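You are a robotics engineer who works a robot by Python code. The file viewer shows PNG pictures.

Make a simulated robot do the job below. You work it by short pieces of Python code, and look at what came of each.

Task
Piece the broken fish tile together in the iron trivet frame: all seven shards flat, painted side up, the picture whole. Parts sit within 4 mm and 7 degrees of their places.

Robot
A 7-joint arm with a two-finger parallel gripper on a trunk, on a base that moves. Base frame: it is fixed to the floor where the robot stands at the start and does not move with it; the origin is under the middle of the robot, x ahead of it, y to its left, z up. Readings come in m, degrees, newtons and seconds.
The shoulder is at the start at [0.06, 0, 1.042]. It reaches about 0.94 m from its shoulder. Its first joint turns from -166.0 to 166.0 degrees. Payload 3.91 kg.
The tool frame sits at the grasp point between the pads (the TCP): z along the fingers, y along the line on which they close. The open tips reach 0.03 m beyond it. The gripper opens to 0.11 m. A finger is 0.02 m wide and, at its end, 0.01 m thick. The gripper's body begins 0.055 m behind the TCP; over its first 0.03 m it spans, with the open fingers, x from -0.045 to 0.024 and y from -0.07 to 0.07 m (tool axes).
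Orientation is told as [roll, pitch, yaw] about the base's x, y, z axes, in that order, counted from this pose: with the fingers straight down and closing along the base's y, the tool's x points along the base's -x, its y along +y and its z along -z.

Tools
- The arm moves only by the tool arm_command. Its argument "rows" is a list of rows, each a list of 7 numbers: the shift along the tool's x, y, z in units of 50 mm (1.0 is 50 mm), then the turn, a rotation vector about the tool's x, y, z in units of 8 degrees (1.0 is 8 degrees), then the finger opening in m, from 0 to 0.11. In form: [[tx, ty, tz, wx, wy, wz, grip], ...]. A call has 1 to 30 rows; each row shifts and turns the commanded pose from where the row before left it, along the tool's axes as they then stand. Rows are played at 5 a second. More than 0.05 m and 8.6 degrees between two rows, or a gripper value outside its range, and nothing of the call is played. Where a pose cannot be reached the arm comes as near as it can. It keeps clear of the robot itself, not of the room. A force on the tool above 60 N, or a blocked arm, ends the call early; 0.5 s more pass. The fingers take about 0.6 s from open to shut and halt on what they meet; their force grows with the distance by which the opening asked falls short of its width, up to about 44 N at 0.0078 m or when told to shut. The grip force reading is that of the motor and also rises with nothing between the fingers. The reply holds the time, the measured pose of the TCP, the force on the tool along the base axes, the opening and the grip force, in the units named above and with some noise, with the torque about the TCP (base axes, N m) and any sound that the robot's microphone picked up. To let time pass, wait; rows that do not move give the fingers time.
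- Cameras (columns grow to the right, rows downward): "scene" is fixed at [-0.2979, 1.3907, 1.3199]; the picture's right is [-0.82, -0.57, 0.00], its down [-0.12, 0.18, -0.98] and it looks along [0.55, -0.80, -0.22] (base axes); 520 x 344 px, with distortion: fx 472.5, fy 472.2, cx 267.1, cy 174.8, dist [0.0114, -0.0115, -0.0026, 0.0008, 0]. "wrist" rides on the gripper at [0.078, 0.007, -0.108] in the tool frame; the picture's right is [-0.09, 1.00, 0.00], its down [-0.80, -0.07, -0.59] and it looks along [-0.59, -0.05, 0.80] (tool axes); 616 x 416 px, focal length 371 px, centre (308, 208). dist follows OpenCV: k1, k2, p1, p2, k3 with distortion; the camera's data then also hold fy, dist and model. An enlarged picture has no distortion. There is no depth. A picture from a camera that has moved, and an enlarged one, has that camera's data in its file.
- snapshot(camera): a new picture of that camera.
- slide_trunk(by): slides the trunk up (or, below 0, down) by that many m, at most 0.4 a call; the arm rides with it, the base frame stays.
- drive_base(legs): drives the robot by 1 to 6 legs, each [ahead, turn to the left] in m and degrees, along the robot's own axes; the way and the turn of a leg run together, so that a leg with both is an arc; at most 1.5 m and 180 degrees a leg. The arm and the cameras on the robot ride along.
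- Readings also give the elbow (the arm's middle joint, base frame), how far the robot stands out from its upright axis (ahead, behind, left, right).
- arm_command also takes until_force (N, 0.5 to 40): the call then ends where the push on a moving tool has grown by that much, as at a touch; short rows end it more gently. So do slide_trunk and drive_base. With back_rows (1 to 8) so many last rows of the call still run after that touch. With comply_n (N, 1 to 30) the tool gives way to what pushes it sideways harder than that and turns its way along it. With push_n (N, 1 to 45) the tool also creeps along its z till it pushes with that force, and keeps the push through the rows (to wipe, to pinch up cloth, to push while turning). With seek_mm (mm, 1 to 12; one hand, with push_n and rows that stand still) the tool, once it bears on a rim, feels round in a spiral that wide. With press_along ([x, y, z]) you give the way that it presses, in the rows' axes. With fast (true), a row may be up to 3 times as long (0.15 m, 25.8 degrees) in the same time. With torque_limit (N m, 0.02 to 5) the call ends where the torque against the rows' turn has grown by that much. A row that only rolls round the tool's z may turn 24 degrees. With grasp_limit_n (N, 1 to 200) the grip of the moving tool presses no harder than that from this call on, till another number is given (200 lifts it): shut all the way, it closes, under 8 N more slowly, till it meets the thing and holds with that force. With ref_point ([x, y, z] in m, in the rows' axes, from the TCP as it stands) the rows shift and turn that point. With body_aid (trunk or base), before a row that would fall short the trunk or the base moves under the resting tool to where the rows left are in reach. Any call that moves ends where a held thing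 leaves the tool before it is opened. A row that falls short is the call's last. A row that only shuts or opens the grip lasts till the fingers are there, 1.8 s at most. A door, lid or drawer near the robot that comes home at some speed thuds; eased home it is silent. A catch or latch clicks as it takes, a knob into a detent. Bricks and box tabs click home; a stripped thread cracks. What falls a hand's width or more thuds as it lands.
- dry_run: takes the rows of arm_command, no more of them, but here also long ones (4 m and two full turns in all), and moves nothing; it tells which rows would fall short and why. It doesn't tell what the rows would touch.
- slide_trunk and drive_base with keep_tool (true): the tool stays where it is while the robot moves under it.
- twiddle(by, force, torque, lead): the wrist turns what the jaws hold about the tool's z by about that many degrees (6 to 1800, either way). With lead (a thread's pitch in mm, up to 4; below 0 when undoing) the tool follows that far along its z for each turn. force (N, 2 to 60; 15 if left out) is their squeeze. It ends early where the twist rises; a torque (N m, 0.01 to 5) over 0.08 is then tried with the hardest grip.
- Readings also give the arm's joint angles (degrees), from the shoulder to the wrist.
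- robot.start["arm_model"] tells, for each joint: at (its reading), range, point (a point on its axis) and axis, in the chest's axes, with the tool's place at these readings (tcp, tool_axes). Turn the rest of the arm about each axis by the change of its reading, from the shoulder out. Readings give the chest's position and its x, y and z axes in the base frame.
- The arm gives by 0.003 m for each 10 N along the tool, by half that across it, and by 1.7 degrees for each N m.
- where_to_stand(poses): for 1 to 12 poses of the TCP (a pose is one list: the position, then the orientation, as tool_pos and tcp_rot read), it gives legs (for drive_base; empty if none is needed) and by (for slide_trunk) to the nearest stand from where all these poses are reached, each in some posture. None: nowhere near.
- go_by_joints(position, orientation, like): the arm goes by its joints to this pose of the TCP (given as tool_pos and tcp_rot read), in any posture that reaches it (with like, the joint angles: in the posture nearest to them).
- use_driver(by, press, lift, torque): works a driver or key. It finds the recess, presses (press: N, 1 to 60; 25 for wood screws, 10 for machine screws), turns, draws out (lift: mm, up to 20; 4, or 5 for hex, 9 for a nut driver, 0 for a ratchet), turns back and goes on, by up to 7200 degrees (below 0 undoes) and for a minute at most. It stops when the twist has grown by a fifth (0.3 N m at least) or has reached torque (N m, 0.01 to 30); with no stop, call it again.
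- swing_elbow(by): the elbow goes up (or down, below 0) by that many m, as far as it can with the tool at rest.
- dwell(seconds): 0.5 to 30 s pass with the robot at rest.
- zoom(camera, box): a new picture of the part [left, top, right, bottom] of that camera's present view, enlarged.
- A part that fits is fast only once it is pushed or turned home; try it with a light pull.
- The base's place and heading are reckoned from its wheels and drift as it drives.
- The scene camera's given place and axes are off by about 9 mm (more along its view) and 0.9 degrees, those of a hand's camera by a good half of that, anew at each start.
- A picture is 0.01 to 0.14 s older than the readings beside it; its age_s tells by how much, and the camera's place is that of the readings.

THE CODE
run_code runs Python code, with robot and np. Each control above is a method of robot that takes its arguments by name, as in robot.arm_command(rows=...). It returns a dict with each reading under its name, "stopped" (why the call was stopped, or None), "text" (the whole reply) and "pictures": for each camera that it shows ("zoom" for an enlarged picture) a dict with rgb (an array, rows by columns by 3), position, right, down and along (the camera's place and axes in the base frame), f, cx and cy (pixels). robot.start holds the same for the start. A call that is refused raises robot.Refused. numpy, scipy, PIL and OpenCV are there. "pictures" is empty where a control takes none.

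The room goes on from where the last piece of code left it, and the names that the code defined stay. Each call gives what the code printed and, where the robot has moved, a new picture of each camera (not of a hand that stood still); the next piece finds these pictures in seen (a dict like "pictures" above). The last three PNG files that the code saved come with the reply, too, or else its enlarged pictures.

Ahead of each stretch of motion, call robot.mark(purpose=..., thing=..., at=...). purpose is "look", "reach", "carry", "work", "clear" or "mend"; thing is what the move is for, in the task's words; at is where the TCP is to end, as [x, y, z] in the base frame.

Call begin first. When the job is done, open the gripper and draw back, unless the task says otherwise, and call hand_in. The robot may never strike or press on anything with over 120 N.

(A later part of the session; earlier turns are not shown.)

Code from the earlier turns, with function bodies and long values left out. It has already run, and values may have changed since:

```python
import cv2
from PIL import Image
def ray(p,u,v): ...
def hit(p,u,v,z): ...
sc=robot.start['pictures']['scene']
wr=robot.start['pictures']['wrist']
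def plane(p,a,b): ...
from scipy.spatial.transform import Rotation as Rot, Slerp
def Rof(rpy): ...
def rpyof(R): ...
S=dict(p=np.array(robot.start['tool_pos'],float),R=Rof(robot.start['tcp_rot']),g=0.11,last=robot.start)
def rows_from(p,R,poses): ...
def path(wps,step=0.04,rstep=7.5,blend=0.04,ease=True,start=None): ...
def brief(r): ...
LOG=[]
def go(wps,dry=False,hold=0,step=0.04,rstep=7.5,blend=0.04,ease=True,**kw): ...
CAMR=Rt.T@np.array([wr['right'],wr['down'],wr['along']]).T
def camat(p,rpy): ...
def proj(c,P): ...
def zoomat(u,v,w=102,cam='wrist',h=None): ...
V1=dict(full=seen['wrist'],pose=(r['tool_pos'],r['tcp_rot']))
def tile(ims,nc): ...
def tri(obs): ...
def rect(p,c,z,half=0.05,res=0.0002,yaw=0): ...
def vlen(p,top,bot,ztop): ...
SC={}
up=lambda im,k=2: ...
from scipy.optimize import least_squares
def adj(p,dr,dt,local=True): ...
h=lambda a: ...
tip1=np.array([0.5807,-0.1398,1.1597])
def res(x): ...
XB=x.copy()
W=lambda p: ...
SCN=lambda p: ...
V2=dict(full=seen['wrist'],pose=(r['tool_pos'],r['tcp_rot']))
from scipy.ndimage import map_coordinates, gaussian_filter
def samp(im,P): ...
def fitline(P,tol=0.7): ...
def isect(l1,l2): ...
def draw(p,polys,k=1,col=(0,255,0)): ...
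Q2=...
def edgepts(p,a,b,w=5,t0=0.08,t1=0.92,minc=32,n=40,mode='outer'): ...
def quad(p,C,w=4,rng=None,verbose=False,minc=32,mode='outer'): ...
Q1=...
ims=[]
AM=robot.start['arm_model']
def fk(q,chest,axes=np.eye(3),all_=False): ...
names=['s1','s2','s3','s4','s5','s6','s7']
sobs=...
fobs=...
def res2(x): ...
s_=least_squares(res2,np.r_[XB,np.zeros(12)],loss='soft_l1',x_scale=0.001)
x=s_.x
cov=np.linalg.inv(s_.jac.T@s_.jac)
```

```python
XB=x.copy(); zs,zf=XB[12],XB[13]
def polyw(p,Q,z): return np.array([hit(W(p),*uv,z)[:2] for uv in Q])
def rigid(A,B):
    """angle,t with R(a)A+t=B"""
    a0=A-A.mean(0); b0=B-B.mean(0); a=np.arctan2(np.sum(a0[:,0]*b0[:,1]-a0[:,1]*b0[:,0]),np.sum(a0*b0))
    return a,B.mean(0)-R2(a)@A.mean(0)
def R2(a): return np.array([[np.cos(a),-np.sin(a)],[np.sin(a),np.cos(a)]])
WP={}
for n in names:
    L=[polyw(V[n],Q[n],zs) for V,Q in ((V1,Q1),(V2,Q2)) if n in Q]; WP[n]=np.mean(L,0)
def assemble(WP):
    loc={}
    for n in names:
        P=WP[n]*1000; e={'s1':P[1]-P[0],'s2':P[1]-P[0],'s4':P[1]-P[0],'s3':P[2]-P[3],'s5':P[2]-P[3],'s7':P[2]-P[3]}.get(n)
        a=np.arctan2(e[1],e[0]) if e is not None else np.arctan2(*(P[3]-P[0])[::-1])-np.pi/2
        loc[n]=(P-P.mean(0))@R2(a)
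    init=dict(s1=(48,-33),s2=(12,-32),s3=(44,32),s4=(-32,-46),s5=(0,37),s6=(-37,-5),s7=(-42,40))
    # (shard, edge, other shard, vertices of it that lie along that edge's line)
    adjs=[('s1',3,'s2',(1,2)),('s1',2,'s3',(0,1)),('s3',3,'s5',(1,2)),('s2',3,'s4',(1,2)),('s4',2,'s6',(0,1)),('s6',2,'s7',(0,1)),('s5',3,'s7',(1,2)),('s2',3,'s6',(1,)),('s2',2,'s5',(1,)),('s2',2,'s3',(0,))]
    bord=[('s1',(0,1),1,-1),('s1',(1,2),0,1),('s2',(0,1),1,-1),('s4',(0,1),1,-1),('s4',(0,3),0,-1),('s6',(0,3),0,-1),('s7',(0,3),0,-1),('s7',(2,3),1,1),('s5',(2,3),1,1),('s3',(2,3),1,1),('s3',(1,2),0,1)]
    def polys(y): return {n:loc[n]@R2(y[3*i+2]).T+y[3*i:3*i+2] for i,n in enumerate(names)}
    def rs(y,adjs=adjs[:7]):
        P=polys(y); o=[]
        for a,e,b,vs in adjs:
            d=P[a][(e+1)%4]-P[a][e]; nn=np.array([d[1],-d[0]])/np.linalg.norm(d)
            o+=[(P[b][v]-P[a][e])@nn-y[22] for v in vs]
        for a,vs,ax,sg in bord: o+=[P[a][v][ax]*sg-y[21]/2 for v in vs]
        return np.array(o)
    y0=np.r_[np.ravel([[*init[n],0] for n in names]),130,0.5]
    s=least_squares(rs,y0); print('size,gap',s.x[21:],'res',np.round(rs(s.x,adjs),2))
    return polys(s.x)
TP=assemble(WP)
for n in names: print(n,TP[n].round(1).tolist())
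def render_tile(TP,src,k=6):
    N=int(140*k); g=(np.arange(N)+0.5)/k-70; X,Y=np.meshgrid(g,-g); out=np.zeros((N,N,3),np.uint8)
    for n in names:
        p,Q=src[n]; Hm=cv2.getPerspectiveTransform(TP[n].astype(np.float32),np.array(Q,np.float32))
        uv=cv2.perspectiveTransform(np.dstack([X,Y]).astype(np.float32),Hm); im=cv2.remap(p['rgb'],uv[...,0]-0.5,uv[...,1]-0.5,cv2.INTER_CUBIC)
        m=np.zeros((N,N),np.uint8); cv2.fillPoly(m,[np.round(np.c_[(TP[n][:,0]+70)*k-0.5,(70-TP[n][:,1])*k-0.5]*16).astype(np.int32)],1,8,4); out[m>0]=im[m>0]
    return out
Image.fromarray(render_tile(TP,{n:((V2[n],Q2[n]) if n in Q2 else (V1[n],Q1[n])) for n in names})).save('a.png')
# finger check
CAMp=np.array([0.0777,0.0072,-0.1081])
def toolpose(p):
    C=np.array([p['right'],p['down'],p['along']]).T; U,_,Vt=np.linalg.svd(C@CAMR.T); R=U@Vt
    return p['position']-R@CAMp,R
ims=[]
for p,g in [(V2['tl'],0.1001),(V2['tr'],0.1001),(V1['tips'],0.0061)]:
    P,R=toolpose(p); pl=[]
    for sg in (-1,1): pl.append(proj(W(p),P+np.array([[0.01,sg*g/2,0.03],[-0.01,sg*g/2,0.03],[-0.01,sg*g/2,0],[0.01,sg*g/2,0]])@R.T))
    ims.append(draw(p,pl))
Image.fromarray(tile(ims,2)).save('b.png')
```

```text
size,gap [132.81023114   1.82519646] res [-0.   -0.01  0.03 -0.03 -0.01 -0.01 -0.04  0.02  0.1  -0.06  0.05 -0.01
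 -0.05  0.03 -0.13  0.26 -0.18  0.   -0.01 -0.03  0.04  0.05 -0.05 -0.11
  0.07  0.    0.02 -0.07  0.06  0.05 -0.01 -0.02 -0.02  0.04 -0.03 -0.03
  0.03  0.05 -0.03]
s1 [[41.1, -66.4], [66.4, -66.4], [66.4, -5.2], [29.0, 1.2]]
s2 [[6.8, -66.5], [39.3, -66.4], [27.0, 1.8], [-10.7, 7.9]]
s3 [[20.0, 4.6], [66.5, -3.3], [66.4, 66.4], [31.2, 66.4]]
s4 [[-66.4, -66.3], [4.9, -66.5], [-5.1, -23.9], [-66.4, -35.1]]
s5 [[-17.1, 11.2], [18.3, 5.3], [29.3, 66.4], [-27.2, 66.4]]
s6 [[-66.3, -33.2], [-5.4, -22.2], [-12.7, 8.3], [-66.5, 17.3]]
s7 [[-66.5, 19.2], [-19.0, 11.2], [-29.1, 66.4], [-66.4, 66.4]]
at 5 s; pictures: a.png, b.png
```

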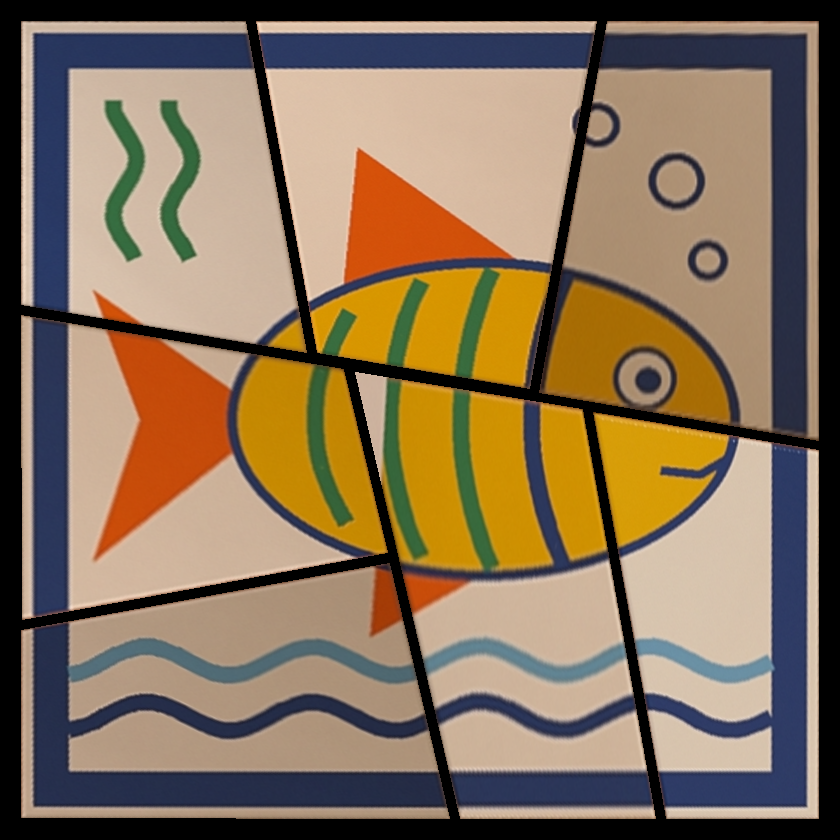

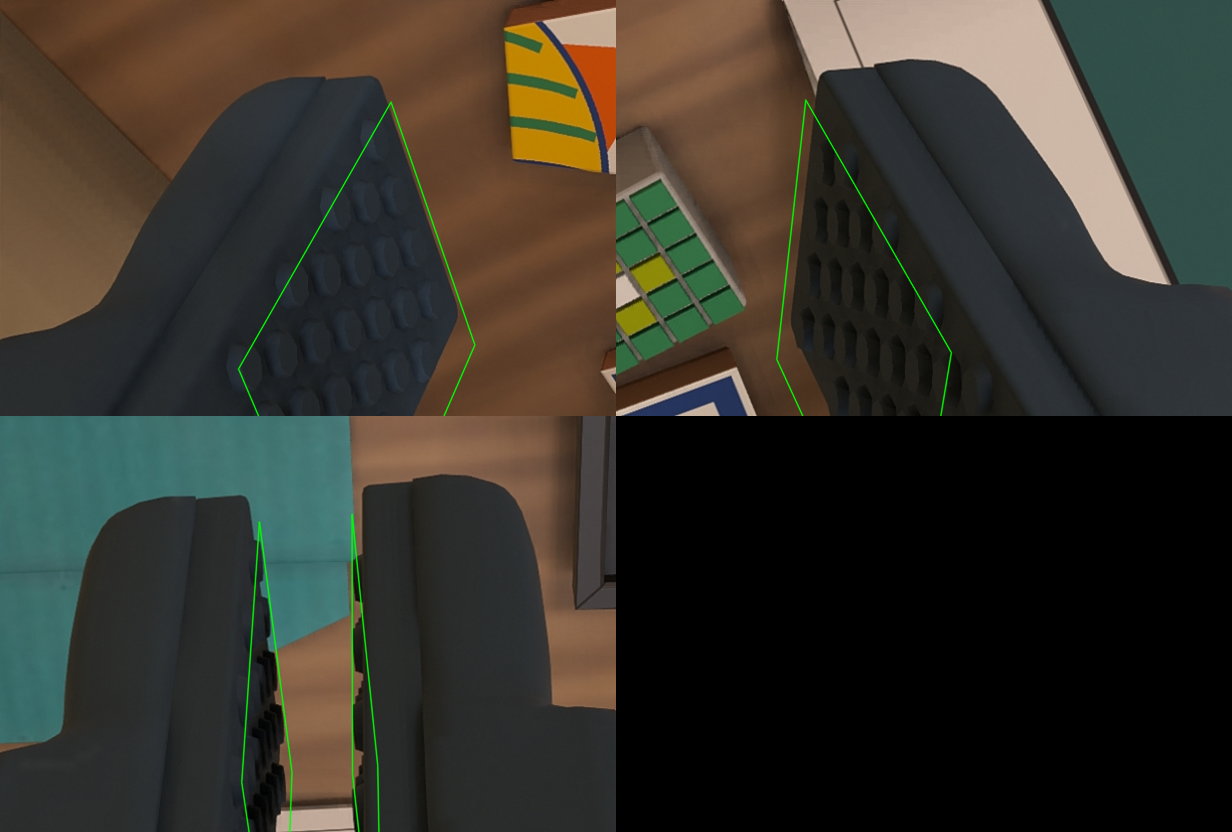

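```python
def vline(obs):
    A=np.zeros((2,2));b=np.zeros(2)
    for p,u,v in obs:
        d=ray(p,u,v)[:2]; d/=np.linalg.norm(d); M=np.eye(2)-np.outer(d,d); A+=M; b+=M@p['position'][:2]
    return np.linalg.solve(A,b)
FI=np.array([hit(W(V1['fa']),249,162,zf),hit(W(V1['fb']),1013-616,157,zf),hit(W(V1['fd']),974-616,689-416,zf),hit(W(V1['fc']),230,703-416,zf)])[:,:2]
FC=FI.mean(0); e=(FI[3]-FI[0])+(FI[2]-FI[1]); FA=np.arctan2(e[1],e[0]); print('frame',FC,np.degrees(FA),[np.linalg.norm(FI[i]-FI[i-1]).round(4) for i in range(4)])
uv_=lambda P: (np.array(P)[...,:2]@R2(FA)).round(3)
zt=zs-0.008
print('wall corner',uv_(vline([(W(V1['s3']),150,375),(W(V2['s3']),204,390),(SCN(SC['b']),140,80)])),'table corner',uv_(hit(W(V2['s3']),255,387,zt)),uv_(hit(W(V2['full']),26,63,zt)))
print('edge',uv_(hit(W(V1['ea']),300,195,zt)),uv_(hit(W(V1['eb']),300,95,zt)))
print('card foot',uv_(hit(W(V2['full']),421,124,zt+0.006)),uv_(hit(W(V1['full']),525,188,zt+0.006)),'plate back',uv_(hit(SCN(SC['c']),222,144,zt)))
for (u,v),vv in (((100+234/4,120+150/4),uv_(hit(W(V1['full']),525,188,zt+0.006))[1]),((100+483/4,120+91/4),uv_(hit(W(V2['full']),421,124,zt+0.006))[1])):
    c=SCN(sc); r_=ray(c,u,v); nv=np.array([-np.sin(FA),np.cos(FA),0]); P=c['position']+r_*(vv-nv@c['position'])/(nv@r_); print('card top',uv_(P),P[2])
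print('green',[uv_(hit(W(V2['s7']),u,v,zt+0.018)) for u,v in [(152,75),(243,202),(414,112)]], vlen(W(V2['s7']),(152,75),(140,32),zt+0.018))
print('frame uv',uv_(FC))
TH={}
for n in names:
    a,t=rigid(TP[n]/1000,WP[n]); TH[n]=np.degrees(a)+90
    P=TP[n]; ed=[np.degrees(np.arctan2(*(P[(i+1)%4]-P[i])[::-1])) for i in range(4)]
    print(n,'uv',uv_(WP[n].mean(0)),'up',round(TH[n],1),'wedge Y',round((ed[2]-ed[0])%360-180,1),'wedge X',round((ed[3]-ed[1])%360-180,1),uv_(WP[n]).tolist())
for k in range(4):
    u=np.degrees(FA)+90*k; print(round(u),{n:round((u-TH[n]+180)%360-180) for n in names})
```

```text
frame [ 0.69782868 -0.00125852] 6.569279946565948 [np.float64(0.1335), np.float64(0.1344), np.float64(0.1333), np.float64(0.1336)]
wall corner [ 1.063 -0.668] table corner [ 1.056 -0.646] [ 0.577 -0.649]
edge [ 0.575 -0.402] [0.569 0.035]
card foot [ 0.837 -0.275] [0.823 0.144] plate back [1.019 0.147]
card top [0.978 0.144] 1.0459877933552235
card top [ 0.99  -0.275] 1.0438389988727412
green [array([ 0.869, -0.351]), array([ 0.912, -0.344]), array([ 0.904, -0.302])] 16.261854696723475
frame uv [ 0.693 -0.081]
s1 uv [0.704 0.078] up 211.8 wedge Y -9.6 wedge X 10.3 [[0.737, 0.083], [0.726, 0.106], [0.671, 0.08], [0.681, 0.044]]
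s2 uv [0.941 0.234] up 219.0 wedge Y -9.5 wedge X 3.0 [[0.976, 0.245], [0.958, 0.273], [0.907, 0.226], [0.922, 0.191]]
s3 uv [ 0.977 -0.577] up 157.0 wedge Y 9.6 wedge X -10.3 [[0.989, -0.614], [1.019, -0.577], [0.958, -0.543], [0.941, -0.573]]
s4 uv [ 0.871 -0.576] up 88.7 wedge Y 10.5 wedge X -13.3 [[0.836, -0.59], [0.906, -0.6], [0.902, -0.556], [0.84, -0.559]]
s5 uv [ 0.772 -0.534] up 72.1 wedge Y 9.5 wedge X 20.7 [[0.745, -0.55], [0.775, -0.57], [0.811, -0.519], [0.759, -0.496]]
s6 uv [ 0.967 -0.454] up -62.0 wedge Y -19.8 wedge X -13.4 [[0.985, -0.419], [0.932, -0.452], [0.95, -0.477], [1.003, -0.466]]
s7 uv [ 0.951 -0.333] up 98.2 wedge Y 9.6 wedge X -10.5 [[0.931, -0.355], [0.978, -0.362], [0.967, -0.307], [0.929, -0.308]]
7 {'s1': 155, 's2': 148, 's3': -150, 's4': -82, 's5': -65, 's6': 69, 's7': -92}
97 {'s1': -115, 's2': -122, 's3': -60, 's4': 8, 's5': 25, 's6': 159, 's7': -2}
187 {'s1': -25, 's2': -32, 's3': 30, 's4': 98, 's5': 115, 's6': -111, 's7': 88}
277 {'s1': 65, 's2': 58, 's3': 120, 's4': -172, 's5': -155, 's6': -21, 's7': 178}
at 5 s; pictures: none, as the robot has not moved
```

```python
def intool(p,u,v,cal=None):
    P,R=toolpose(p); c=(cal or W)(p); return R.T@(c['position']-P), R.T@ray(c,u,v)
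def ftri(obs):
    A=np.zeros((3,3));b=np.zeros(3)
    for p,u,v,dy in obs:
        o,d=intool(p,u,v); o=o-[0,dy,0]; d/=np.linalg.norm(d); M=np.eye(3)-np.outer(d,d); A+=M; b+=M@o
    return np.linalg.solve(A,b)
print(ftri([(V2['tl'],325.5,77.5,-0.05005),(V1['tips'],195.5,80.5,-0.00305)]).round(4),ftri([(V2['tr'],258.5,66,0.05005),(V1['tips'],413.5,62.5,0.00305)]).round(4))
def xy(u,v): return R2(FA)@[u,v]
goal=xy(0.335,-0.19)
def arcs(y):
    Rr,t1=y; t2=FA-t1; legs=[(Rr*abs(t1),t1),(Rr*abs(t2),t2)]; p=np.zeros(2);th=0
    for a,t in legs: p=p+R2(th)@[a/t*np.sin(t),a/t*(1-np.cos(t))]; th+=t
    return p,legs
s=least_squares(lambda y:arcs(y)[0]-goal,[0.25,-0.7]); LEGS=[[round(float(a),4),round(float(np.degrees(t)),2)] for a,t in arcs(s.x)[1]]; print(goal,LEGS)
ps=[[*WP[n].mean(0),0.817,0,0,y] for n,y in dict(s4=4,s3=-28,s7=103,s5=-23,s6=-55,s1=37,s2=51).items()]+[[*FC,0.832,0,0,y] for y in (-88,12,104)]
print(robot.where_to_stand(poses=[[float(v) for v in p] for p in ps])['text'])
a=zoomat(310,95,100,'scene'); Image.fromarray(up(a['rgb'])).save('a.png')
```

```text
[ 0.0119 -0.004   0.0305] [0.012  0.0042 0.0302]
[ 0.35453733 -0.15042699] [[0.1873, -49.46], [0.2121, 56.03]]
legs: [[0.0, -14.0], [0.6185, 0.0], [0.0, 14.0]]
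by: -0.3
at 5 s; pictures: scene, wrist, a.png
```

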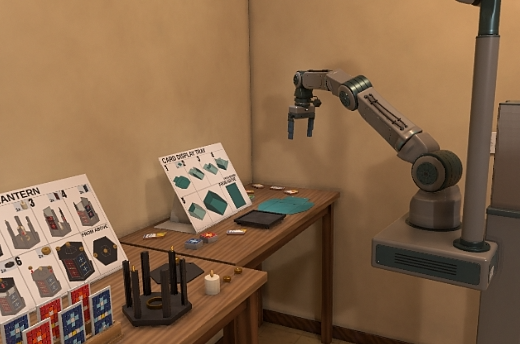

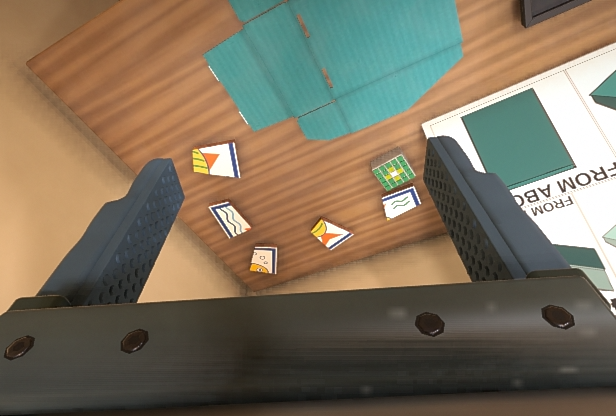

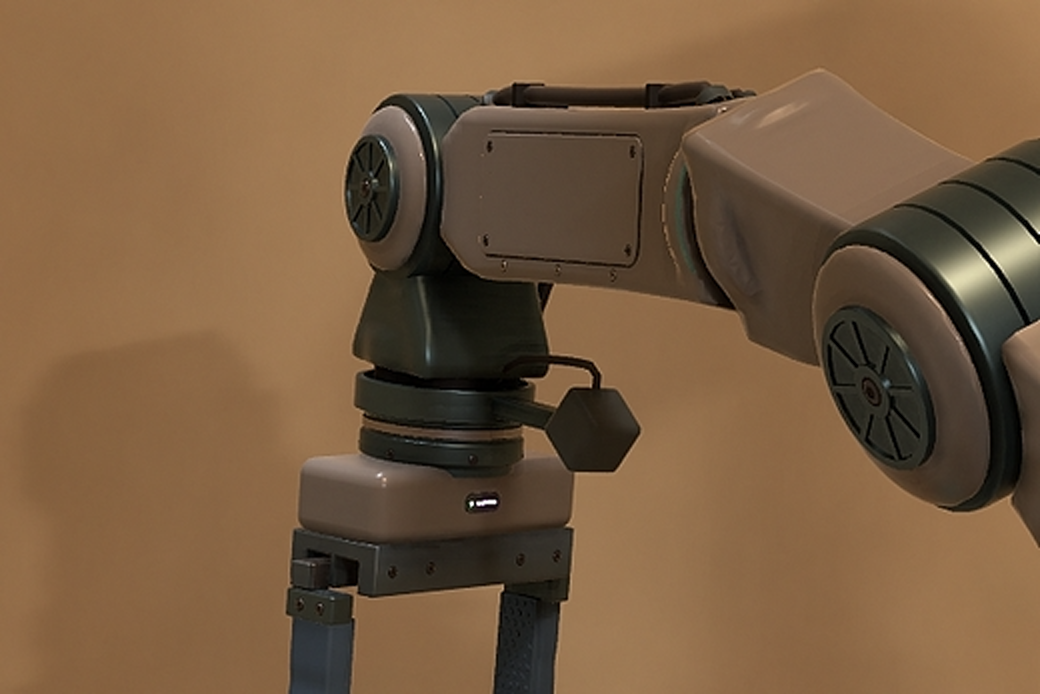

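```python
lo,hi=np.array(AM['range']).T
def ik(P,R,chest,axes,q0):
    def f(q):
        p,r_=fk(q,chest,axes); return np.r_[(p-P)*1000,Rot.from_matrix(r_@R.T).as_rotvec()*300,(q-q0)*0.003]
    s=least_squares(f,np.clip(q0,lo+1,hi-1),bounds=(lo,hi)); return s.x,np.linalg.norm(s.fun[:6])
ax=Rot.from_euler('z',FA).as_matrix().T; ch=np.r_[goal,1.043]
for p in ps:
    d=np.array(p[:2])-goal-0.06*ax[0,:2]; az=np.degrees(np.arctan2(d[1],d[0]))
    q,e=ik(np.array(p[:3]),Rof(p[3:]),ch,ax,np.array([-(az-6.6),50,0,70,0,60,az-p[5]])); print(np.round(p,3),q.round(0),round(e,2),round(float(np.linalg.norm(d)),3))
fl_=lambda L:[[float(v) for v in p] for p in L]
for L in ([ps[1]],[ps[6]],[ps[1],ps[6]],ps[:5]+ps[7:],ps[5:]): print(robot.where_to_stand(poses=fl_(L))['text'].replace('\n',' '))
```

```text
[ 0.931 -0.473  0.817  0.     0.     4.   ] [ 39.  54.   0.  79.  -0.  47. -36.] 0.0 0.613
[  1.037  -0.461   0.817   0.      0.    -28.   ] [34. 69.  0. 47. -0. 64.  1.] 0.0 0.699
[  0.983  -0.222   0.817   0.      0.    103.   ] [  14.   50.    0.   89.   -0.   41. -111.] 0.0 0.574
[  0.828  -0.442   0.817   0.      0.    -23.   ] [ 42.  43.   0. 104.  -0.  33. -13.] 0.0 0.511
[  1.013  -0.34    0.817   0.      0.    -55.   ] [25. 57.  0. 73. -0. 50. 37.] 0.0 0.63
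[ 0.69   0.158  0.817  0.     0.    37.   ] [-41.  35.   0. 124.  -0.  21.  11.] 0.0 0.409
[ 0.908  0.34   0.817  0.     0.    51.   ] [-38.  67.   0.  51.  -0.  62.  -7.] 0.0 0.691
[ 6.98e-01 -1.00e-03  8.32e-01  0.00e+00  0.00e+00 -8.80e+01] [-20.  26.   0. 141.  -0.  13. 115.] 0.0 0.317
[ 6.98e-01 -1.00e-03  8.32e-01  0.00e+00  0.00e+00  1.20e+01] [-20.  26.   0. 141.  -0.  13.  15.] 0.0 0.317
[ 6.98e-01 -1.00e-03  8.32e-01  0.00e+00  0.00e+00  1.04e+02] [-20.  26.   0. 141.  -0.  13. -77.] 0.0 0.317
legs: [[0.0, -26.6], [0.5031, 0.0], [0.0, 26.6]] by: 0.1
legs: [[0.0, 11.3], [0.3824, 0.0], [0.0, -11.3]] by: 0.1
legs: [[0.0, -7.1], [0.6047, 0.0], [0.0, 7.1]] by: 0.1
legs: [[0.0, -38.7], [0.4802, 0.0], [0.0, 38.7]] by: 0.0
legs: [[0.0, 14.0], [0.3092, 0.0], [0.0, -14.0]] by: 0.0
at 5 s; pictures: scene, wrist
```

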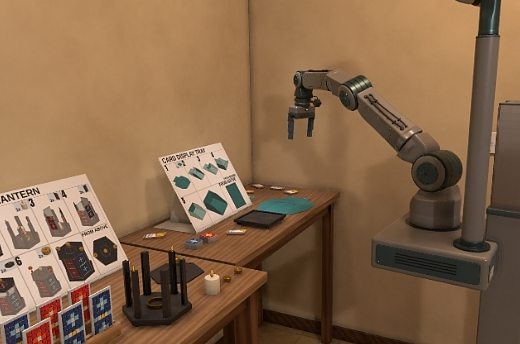

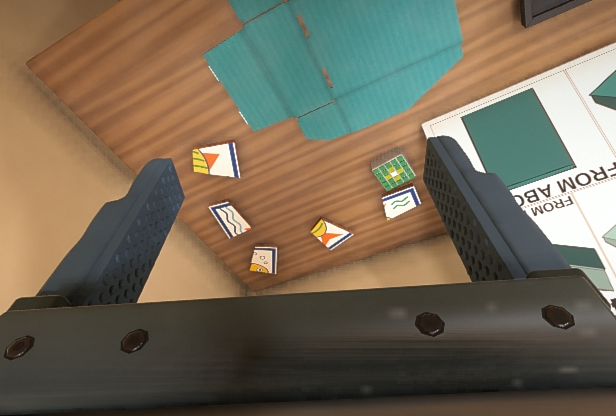

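```python
def rel(P,yaw,g,hd=FA):
    return np.r_[R2(-hd)@(np.array(P[:2])-g),P[2]],yaw-np.degrees(hd)
TA=FA   # tile X along table u, tile Y (picture's up) along table v
PL={n:FC+R2(TA)@(TP[n].mean(0)/1000) for n in names}
plan=dict(s4=(4,12),s3=(-28,-88),s7=(103,101),s5=(-23,2),s6=(-55,104),s1=(37,-78),s2=(51,-71))
def drytest(g,ns):
    poses=[]
    for n in ns:
        for P,y in [([*WP[n].mean(0),0.87],plan[n][0]),([*WP[n].mean(0),0.816],plan[n][0]),([*(0.7*WP[n].mean(0)+0.3*PL[n]),0.9],plan[n][0]),([*PL[n],0.87],plan[n][1]),([*PL[n],0.828],plan[n][1])]:
            q,yy=rel(P,y,g); poses.append((q,Rof([0,0,yy]),0.06))
    print(ns,robot.dry_run(rows=rows_from(S['p'],S['R'],poses))['text'])
for u in (0.312,):
    g=xy(u,-0.197)
    for ns in (['s4','s3'],['s7','s5'],['s6'],['s1','s2']): drytest(g,ns)
```

```text
['s4', 's3'] every row is in reach
['s7', 's5'] every row is in reach
['s6'] every row is in reach
['s1', 's2'] every row is in reach
at 5 s; pictures: scene, wrist
```

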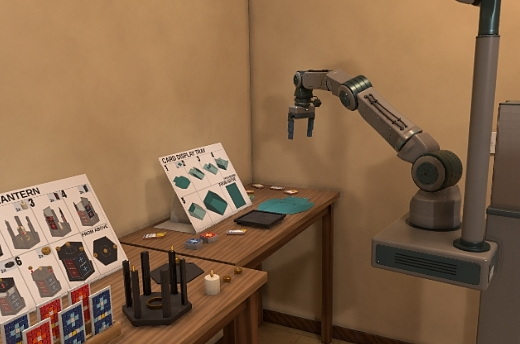

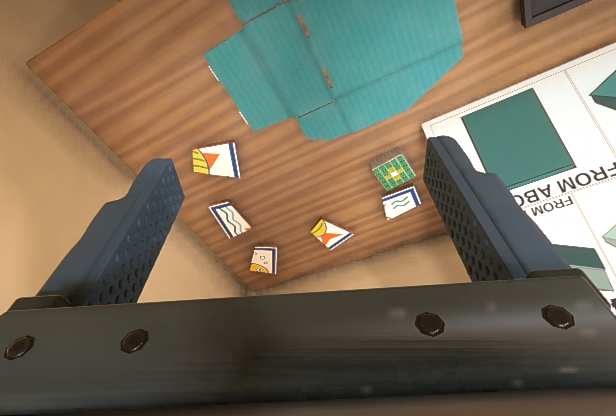

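```python
for u in (0.29,0.30,0.325,0.335):
    g=xy(u,-0.197); print('u',u)
    for ns in (['s4','s3'],['s6'],['s1','s2']): drytest(g,ns)
```

```text
u 0.29
['s4', 's3'] every row is in reach
['s6'] every row is in reach
['s1', 's2'] every row is in reach
u 0.3
['s4', 's3'] every row is in reach
['s6'] every row is in reach
['s1', 's2'] every row is in reach
u 0.325
['s4', 's3'] every row is in reach
['s6'] every row is in reach
['s1', 's2'] every row is in reach
u 0.335
['s4', 's3'] would fall short: row 4, 5 (row 4: joint 4 at its end (1 is at the shoulder); short by 0.02 m and 1.0 degrees; another posture of the arm reaches the last pose; with body_aid the robot looks for a place from which the rows are in reach)
['s6'] every row is in reach
['s1', 's2'] every row is in reach
at 5 s; pictures: scene, wrist
```

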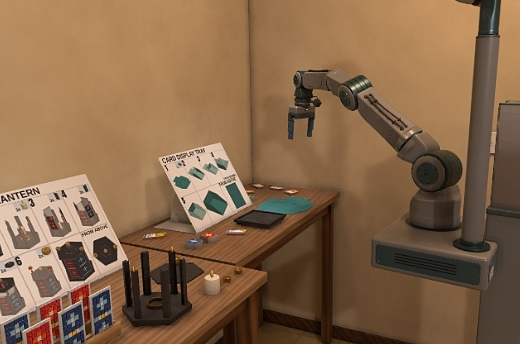

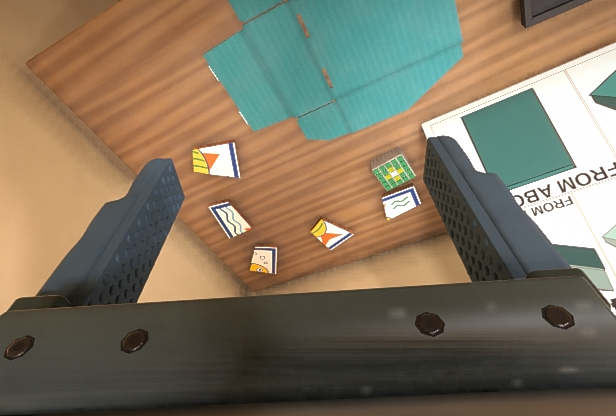

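```python
goal=xy(0.366,-0.197)-[0.06,0]
def arcs(y):
    Rr,t1=y; legs=[(Rr*abs(t1),t1),(Rr*abs(t1),-t1)]; p=np.zeros(2);th=0
    for a,t in legs: p=p+R2(th)@[a/t*np.sin(t),a/t*(1-np.cos(t))]; th+=t
    return p,legs
s=least_squares(lambda y:arcs(y)[0]-goal,[0.25,-0.7]); LEGS=[[round(float(a),4),round(float(np.degrees(t)),2)] for a,t in arcs(s.x)[1]]; print(goal,LEGS)
robot.mark(purpose='reach',thing='shards in the right corner of the table',at=[0.68,-0.27,1.10])
r=robot.drive_base(legs=LEGS,keep_tool=True); print(r['text']); LOG.append(r)
```

```text
[ 0.32613463 -0.15383449] [[0.1863, -50.51], [0.1863, 50.51]]
time_s: 19.8
tool_pos: [0.6811, -0.2574, 1.1015]
tcp_rot: [-0.1, -6.3, -13.0]
wrist_force: [0.4, -1.1, 0.3]
torque: [-0.01, -0.01, 0.0]
gripper_width: 0.1001
finger_force: 0.1
joint angles: [-23.6, -14.6, -37.9, 126.6, -10.5, 59.1, 4.8]
elbow: [0.3311, -0.1958, 1.4191]
trunk travel left (down, up): [-0.487, 0.123]
robot x, y, heading: [0.3206, -0.1497, 0.8]
stands out: [0.399, 0.259, 0.258, 0.258]
chest position: [0.3212, -0.1476, 1.0412]
chest axes: [[0.9999, 0.013, 0.0002], [-0.013, 0.9999, 0.0], [-0.0002, 0.0, 1.0]]
at 20 s; pictures: scene, wrist
```

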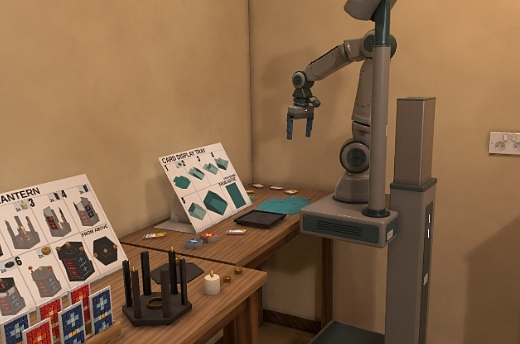

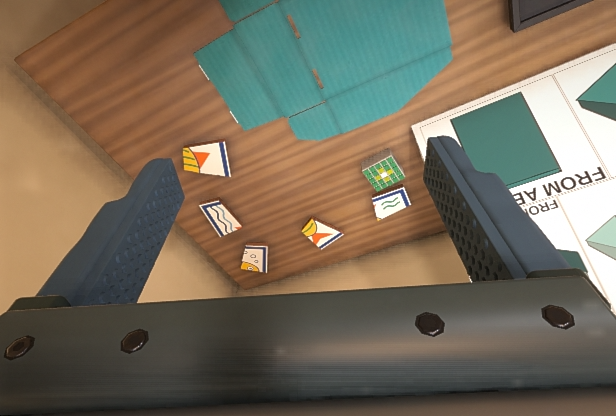

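```python
def zoomP(P,cam='wrist',margin=8,minw=102):
    """enlarged picture that holds the 3-D points P"""
    full=CUR['full']; uv=proj(W(full),P); lo_=uv.min(0)-margin; hi_=uv.max(0)+margin
    w=max(minw,hi_[0]-lo_[0],(hi_[1]-lo_[1])*616/416); w=min(616,int(np.ceil(w))); c=(lo_+hi_)/2
    return zoomat(c[0],c[1],w)
def z3(P,z): return np.c_[P,np.full(len(P),z)]
def newview():
    global CUR
    CUR=dict(full=robot.snapshot(camera='wrist')['pictures']['wrist'],read=S['last']); return CUR
def findquad(p,C0,search=40,**kw):
    """slide the predicted outline to where the painted face is, then fit its edges"""
    im=p['rgb'].astype(float); R_,G_,B_=im[...,0]+1,im[...,1]+1,im[...,2]+1
    m=((B_/R_>0.62)&(im.max(2)>55)&((B_/R_>1.25)|(R_>120))|((B_/R_<0.16)&(R_>100))|((G_>R_)&(G_>B_*1.2))).astype(np.float32)
    t=np.zeros(m.shape,np.uint8); cv2.fillPoly(t,[np.round(C0).astype(np.int32)],1); ring=cv2.dilate(t,np.ones((13,13),np.uint8))-t
    k=t.astype(np.float32)-ring; mp=cv2.copyMakeBorder(m,search,search,search,search,cv2.BORDER_CONSTANT,value=0)
    sc_=cv2.matchTemplate(mp,k.astype(np.float32),cv2.TM_CCORR); j,i=np.unravel_index(np.argmax(sc_),sc_.shape)
    return quad(p,C0+[i-search,j-search],**kw)
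S['last']=r
V3=newview(); Q3={}; ims=[]
for n in ['s3','s4','s5','s6','s7']:
    p=V3[n]=zoomP(z3(WP[n],zs)); Q3[n]=findquad(p,proj(W(p),z3(WP[n],zs)),verbose=True); ims.append(draw(p,[Q3[n]])[30:390,120:500])
    print(n,((polyw(p,Q3[n],zs)-WP[n])*1000).round(1).tolist())
Image.fromarray(tile(ims,3)).save('a.png')
print(toolpose(V3['full'])[0],rpyof(toolpose(V3['full'])[1]),fk(r['joint angles'],np.array(r['chest position']),r['chest axes'])[0])
```

```text
[34, 40, 40, 25]
s3 [[-1.9, 3.3], [-2.0, 3.3], [-1.7, 3.3], [-1.7, 3.3]]
[40, 32, 39, 40]
s4 [[-1.5, 3.4], [-1.6, 3.4], [-1.6, 3.4], [-1.4, 3.4]]
[32, 26, 40, 39]
s5 [[-1.3, 3.5], [-1.4, 3.4], [-1.4, 3.4], [-1.2, 3.5]]
[40, 40, 36, 40]
s6 [[-1.7, 3.3], [-1.5, 3.2], [-1.7, 3.2], [-1.9, 3.2]]
[39, 38, 40, 40]
s7 [[-1.4, 3.3], [-1.5, 3.3], [-1.4, 3.2], [-1.3, 3.3]]
[ 0.68073452 -0.25704356  1.10173842] [ -0.17420106  -6.1950556  -13.00515843] [ 0.6804861  -0.25677441  1.10062978]
at 20 s; pictures: a.png
```

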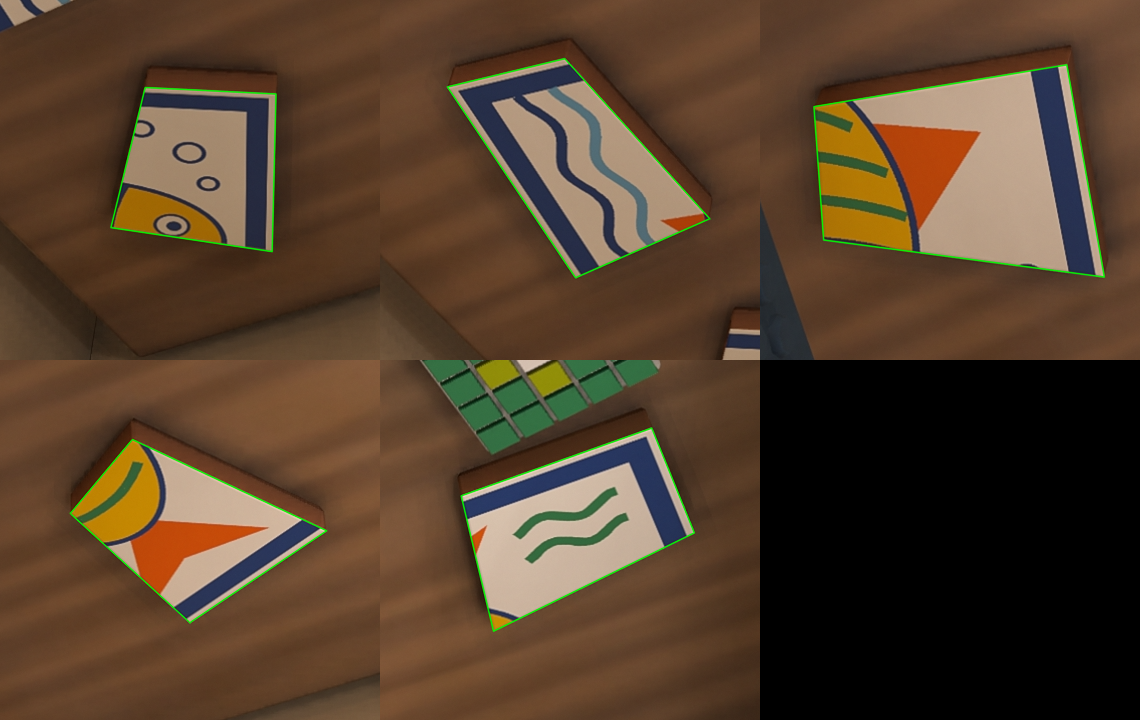

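```python
A_=np.vstack([WP[n] for n in Q3]); B_=np.vstack([polyw(V3[n],Q3[n],zs) for n in Q3]); a,t=rigid(A_,B_); print(np.degrees(a),t)
WP0={n:WP[n].copy() for n in names}; FC0,FA0=FC.copy(),FA
WP={n:WP[n]@R2(a).T+t for n in names}; FC=R2(a)@FC+t; FA=FA+a; TA=FA
AXIS=dict(s4='Y',s3='X',s7='X',s5='Y',s6='X',s1='X',s2='X')
def centroid(P):
    x_,y_=P.T; x1,y1=np.roll(x_,-1),np.roll(y_,-1); c=x_*y1-x1*y_; return np.array([((x_+x1)*c).sum(),((y_+y1)*c).sum()])/(3*c.sum())
def grasp(P,axis,yaw0,off=0.006):
    """TCP xy, yaw and width for a grip across two opposite edges; off: shift toward the narrow end"""
    (a0,a1),(b0,b1)=((P[0],P[1]),(P[3],P[2])) if axis=='Y' else ((P[0],P[3]),(P[1],P[2]))
    da=(a1-a0)/np.linalg.norm(a1-a0); db=(b1-b0)/np.linalg.norm(b1-b0); d=(da+db)/np.linalg.norm(da+db); nn=np.array([-d[1],d[0]])
    def at(c):
        pa=isect((a0,da),(c,nn)); pb=isect((b0,db),(c,nn)); return (pa+pb)/2,np.linalg.norm(pa-pb)
    c=centroid(P)
    if at(c+0.01*d)[1]>at(c)[1]: d=-d
    m,w=at(c+off*d); wmax=at(c+(off-0.01)*d)[1]
    yaw=np.degrees(np.arctan2(d[1],d[0])); yaw+=180*np.round((yaw0-yaw)/180)
    return m,yaw,wmax
def sync():
    """take the pose as it really stands (camera pose, joint model and reading averaged) as the base for the next rows"""
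    q=S['last']; P1,R1=toolpose(CUR['full']); e=rpyof(R1); 
    e[2]+=360*np.round((S.get('e',e)[2]-e[2])/360)
    S['p']=P1; S['e']=e; S['R']=Rof(e)
S['e']=np.array([0,-6,-13.]); sync()
for n in names: print(n,grasp(WP[n],AXIS[n],plan[n][0]))
m,yaw,w=grasp(WP['s4'],'Y',4)
robot.mark(purpose='reach',thing='bottom-left shard',at=[float(m[0]),float(m[1]),0.816])
r=go([([m[0]-0.012,m[1]+0.012,0.91],[0,0,yaw],0.062),([m[0],m[1],0.845],[0,0,yaw],0.058)],step=0.04)
```

```text
-0.03663252030864086 [-0.0013009   0.00394138]
s1 (array([0.69214785, 0.1644472 ]), np.float64(36.854619312967145), np.float64(0.032046507660510315))
s2 (array([0.90987951, 0.34733173]), np.float64(50.625015291147974), np.float64(0.03401227770568206))
s3 (array([ 1.03108724, -0.45588452]), np.float64(-28.15159131475835), np.float64(0.04205738368183582))
s4 (array([ 0.92544457, -0.46964895]), np.float64(3.738342670673944), np.float64(0.038241564836386716))
s5 (array([ 0.82169138, -0.43613439]), np.float64(-22.635915740075546), np.float64(0.05871259722882997))
s6 (array([ 1.01484519, -0.34122517]), np.float64(-55.24015962197805), np.float64(0.05808704008455256))
s7 (array([ 0.98026492, -0.21399083]), np.float64(103.33865689131578), np.float64(0.04277197777078437))
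{'stopped': None, 'time_s': 22.7, 'tool_pos': [0.9251, -0.4711, 0.844], 'tcp_rot': [-0.1, 0.0, 3.8], 'wrist_force': [0.8, 0.5, -0.9], 'gripper_width': 0.0581, 'finger_force': 0.0, 'joint angles': [13.8, 59.0, -32.2, 72.4, 32.7, 57.5, -53.9], 'elbow': [0.7095, -0.2447, 1.2092]}
at 23 s; pictures: scene, wrist
```

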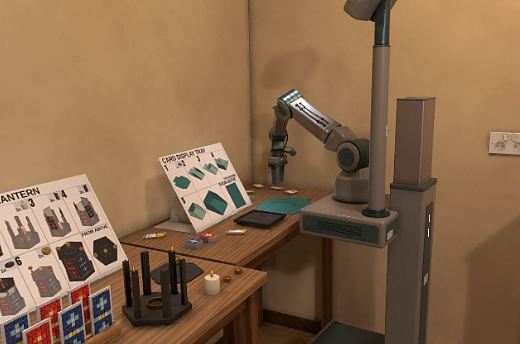

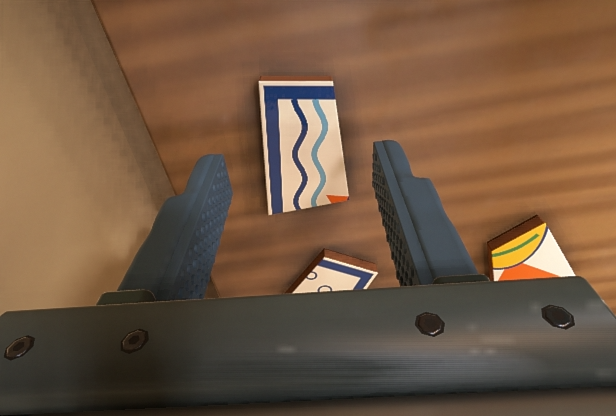

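```python
V4=newview(); p=V4['s4']=zoomP(z3(WP['s4'],zs),margin=12); Q4={'s4':findquad(p,proj(W(p),z3(WP['s4'],zs)),verbose=True)}
print(((polyw(p,Q4['s4'],zs)-WP['s4'])*1000).round(1).tolist())
for i in range(4): print(tri([(W(V3['s4']),*Q3['s4'][i]),(W(p),*Q4['s4'][i])]))
V4['near']=zoomat(297,90); V4['tl']=zoomat(215,175); V4['tr']=zoomat(385,165)
st=zoomat(277,180,86,'scene')
Image.fromarray(tile([draw(p,[Q4['s4']]),V4['near']['rgb'],V4['tl']['rgb'],V4['tr']['rgb']],2)).save('a.png')
Image.fromarray(up(st['rgb'])).save('b.png')
print(toolpose(V4['full'])[0],rpyof(toolpose(V4['full'])[1]),fk(r['joint angles'],np.array(r['chest position']),r['chest axes'])[0],S['p'])
```

```text
[40, 31, 35, 40]
[[0.4, -2.6], [-0.4, -2.6], [-0.2, -3.1], [0.5, -2.9]]
(array([ 0.8981, -0.4896,  0.7864]), array([0.0007, 0.0007]))
(array([ 0.9716, -0.4922,  0.7845]), array([0.0005, 0.0005]))
(array([ 0.9618, -0.4485,  0.7854]), array([0.0004, 0.0004]))
(array([ 0.899 , -0.4581,  0.7862]), array([0.0006, 0.0006]))
[ 0.92711138 -0.47301477  0.84411146] [-0.14068531  0.00482897  3.71579312] [ 0.92638532 -0.47118055  0.84334759] [ 0.92544457 -0.46964895  0.845     ]
at 23 s; pictures: a.png, b.png
```

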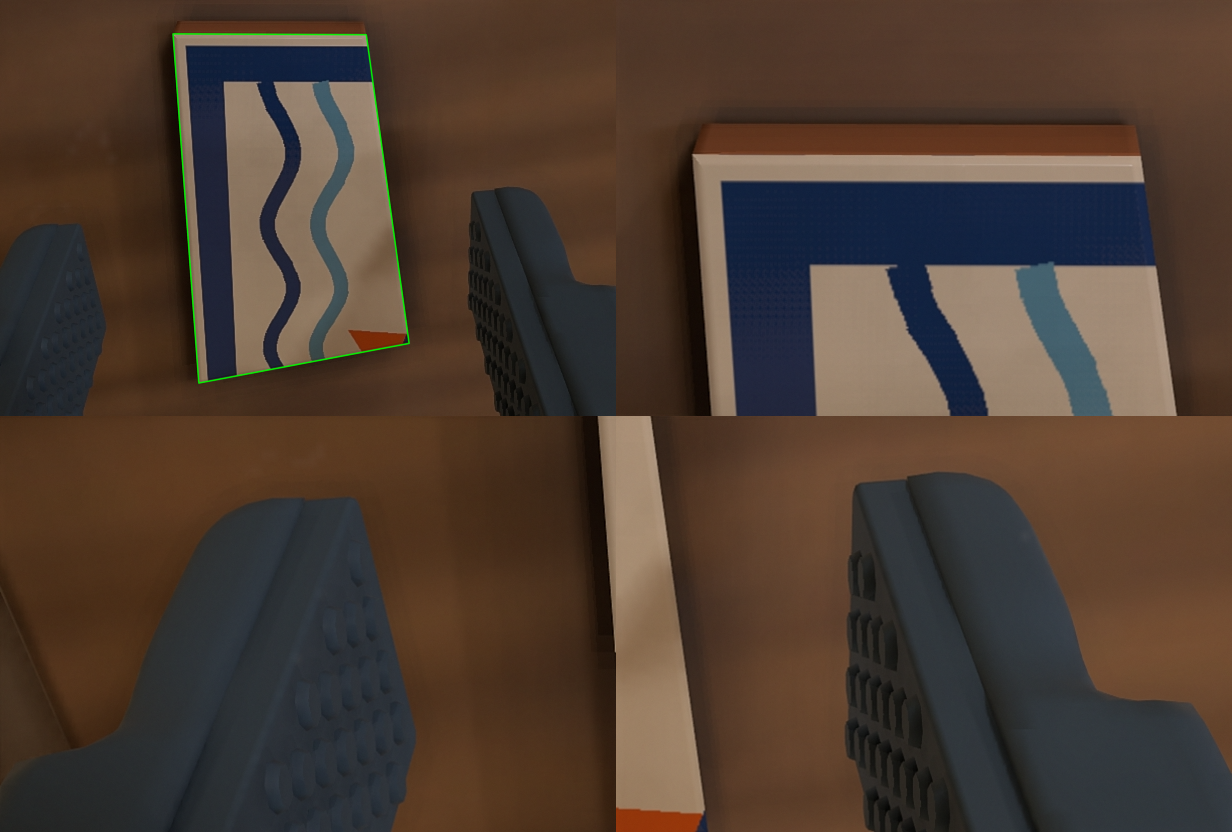

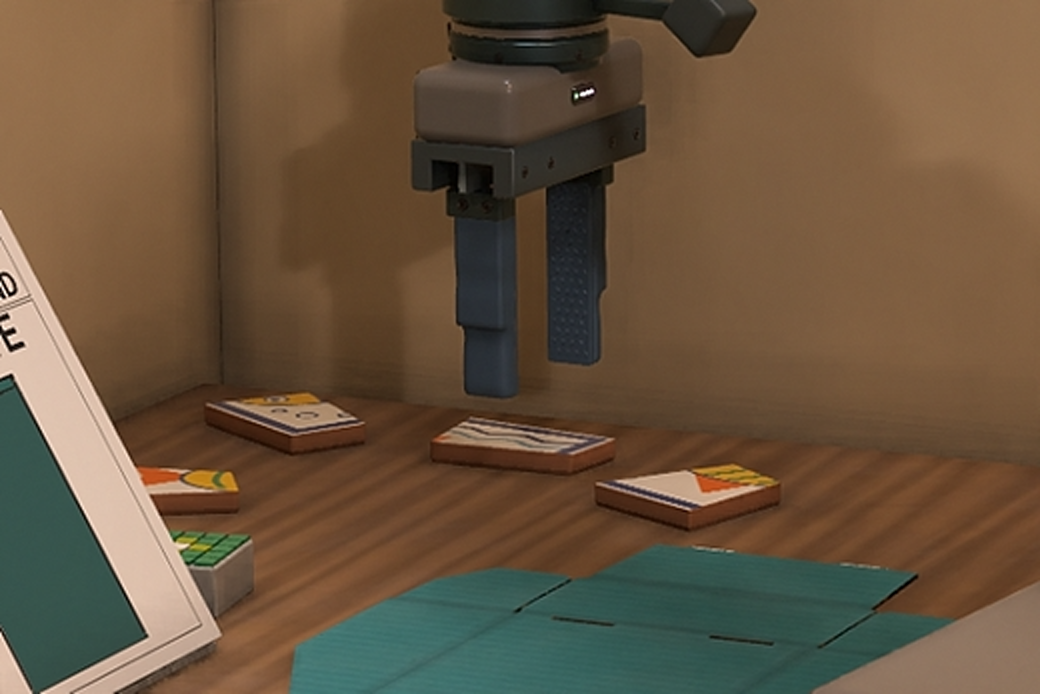

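```python
acc=np.mean([zoomat(277,180,86,'scene')['rgb'].astype(float) for _ in range(4)],0)
st['rgb']=acc.astype(np.uint8)
def grid(im,box,k,gam=1.0,step=5):
    l,t,r_,b=box; c=cv2.resize(im[t:b,l:r_],None,fx=k,fy=k,interpolation=cv2.INTER_CUBIC)
    c=(255*(c/255.)**gam).astype(np.uint8)
    for x_ in range(-(-l//step)*step,r_,step):
        cv2.line(c,(int((x_-l)*k),0),(int((x_-l)*k),6),(0,255,0),1)
        if x_%(2*step)==0: cv2.putText(c,str(x_),(int((x_-l)*k)-12,18),0,0.4,(0,255,0),1)
    for y_ in range(-(-t//step)*step,b,step):
        cv2.line(c,(0,int((y_-t)*k)),(6,int((y_-t)*k)),(0,255,0),1)
        if y_%(2*step)==0: cv2.putText(c,str(y_),(8,int((y_-t)*k)+4),0,0.4,(0,255,0),1)
    return c
Image.fromarray(grid(st['rgb'],(205,160,325,245),10,0.7)).save('a.png')
```

```text
at 23 s; pictures: a.png
```

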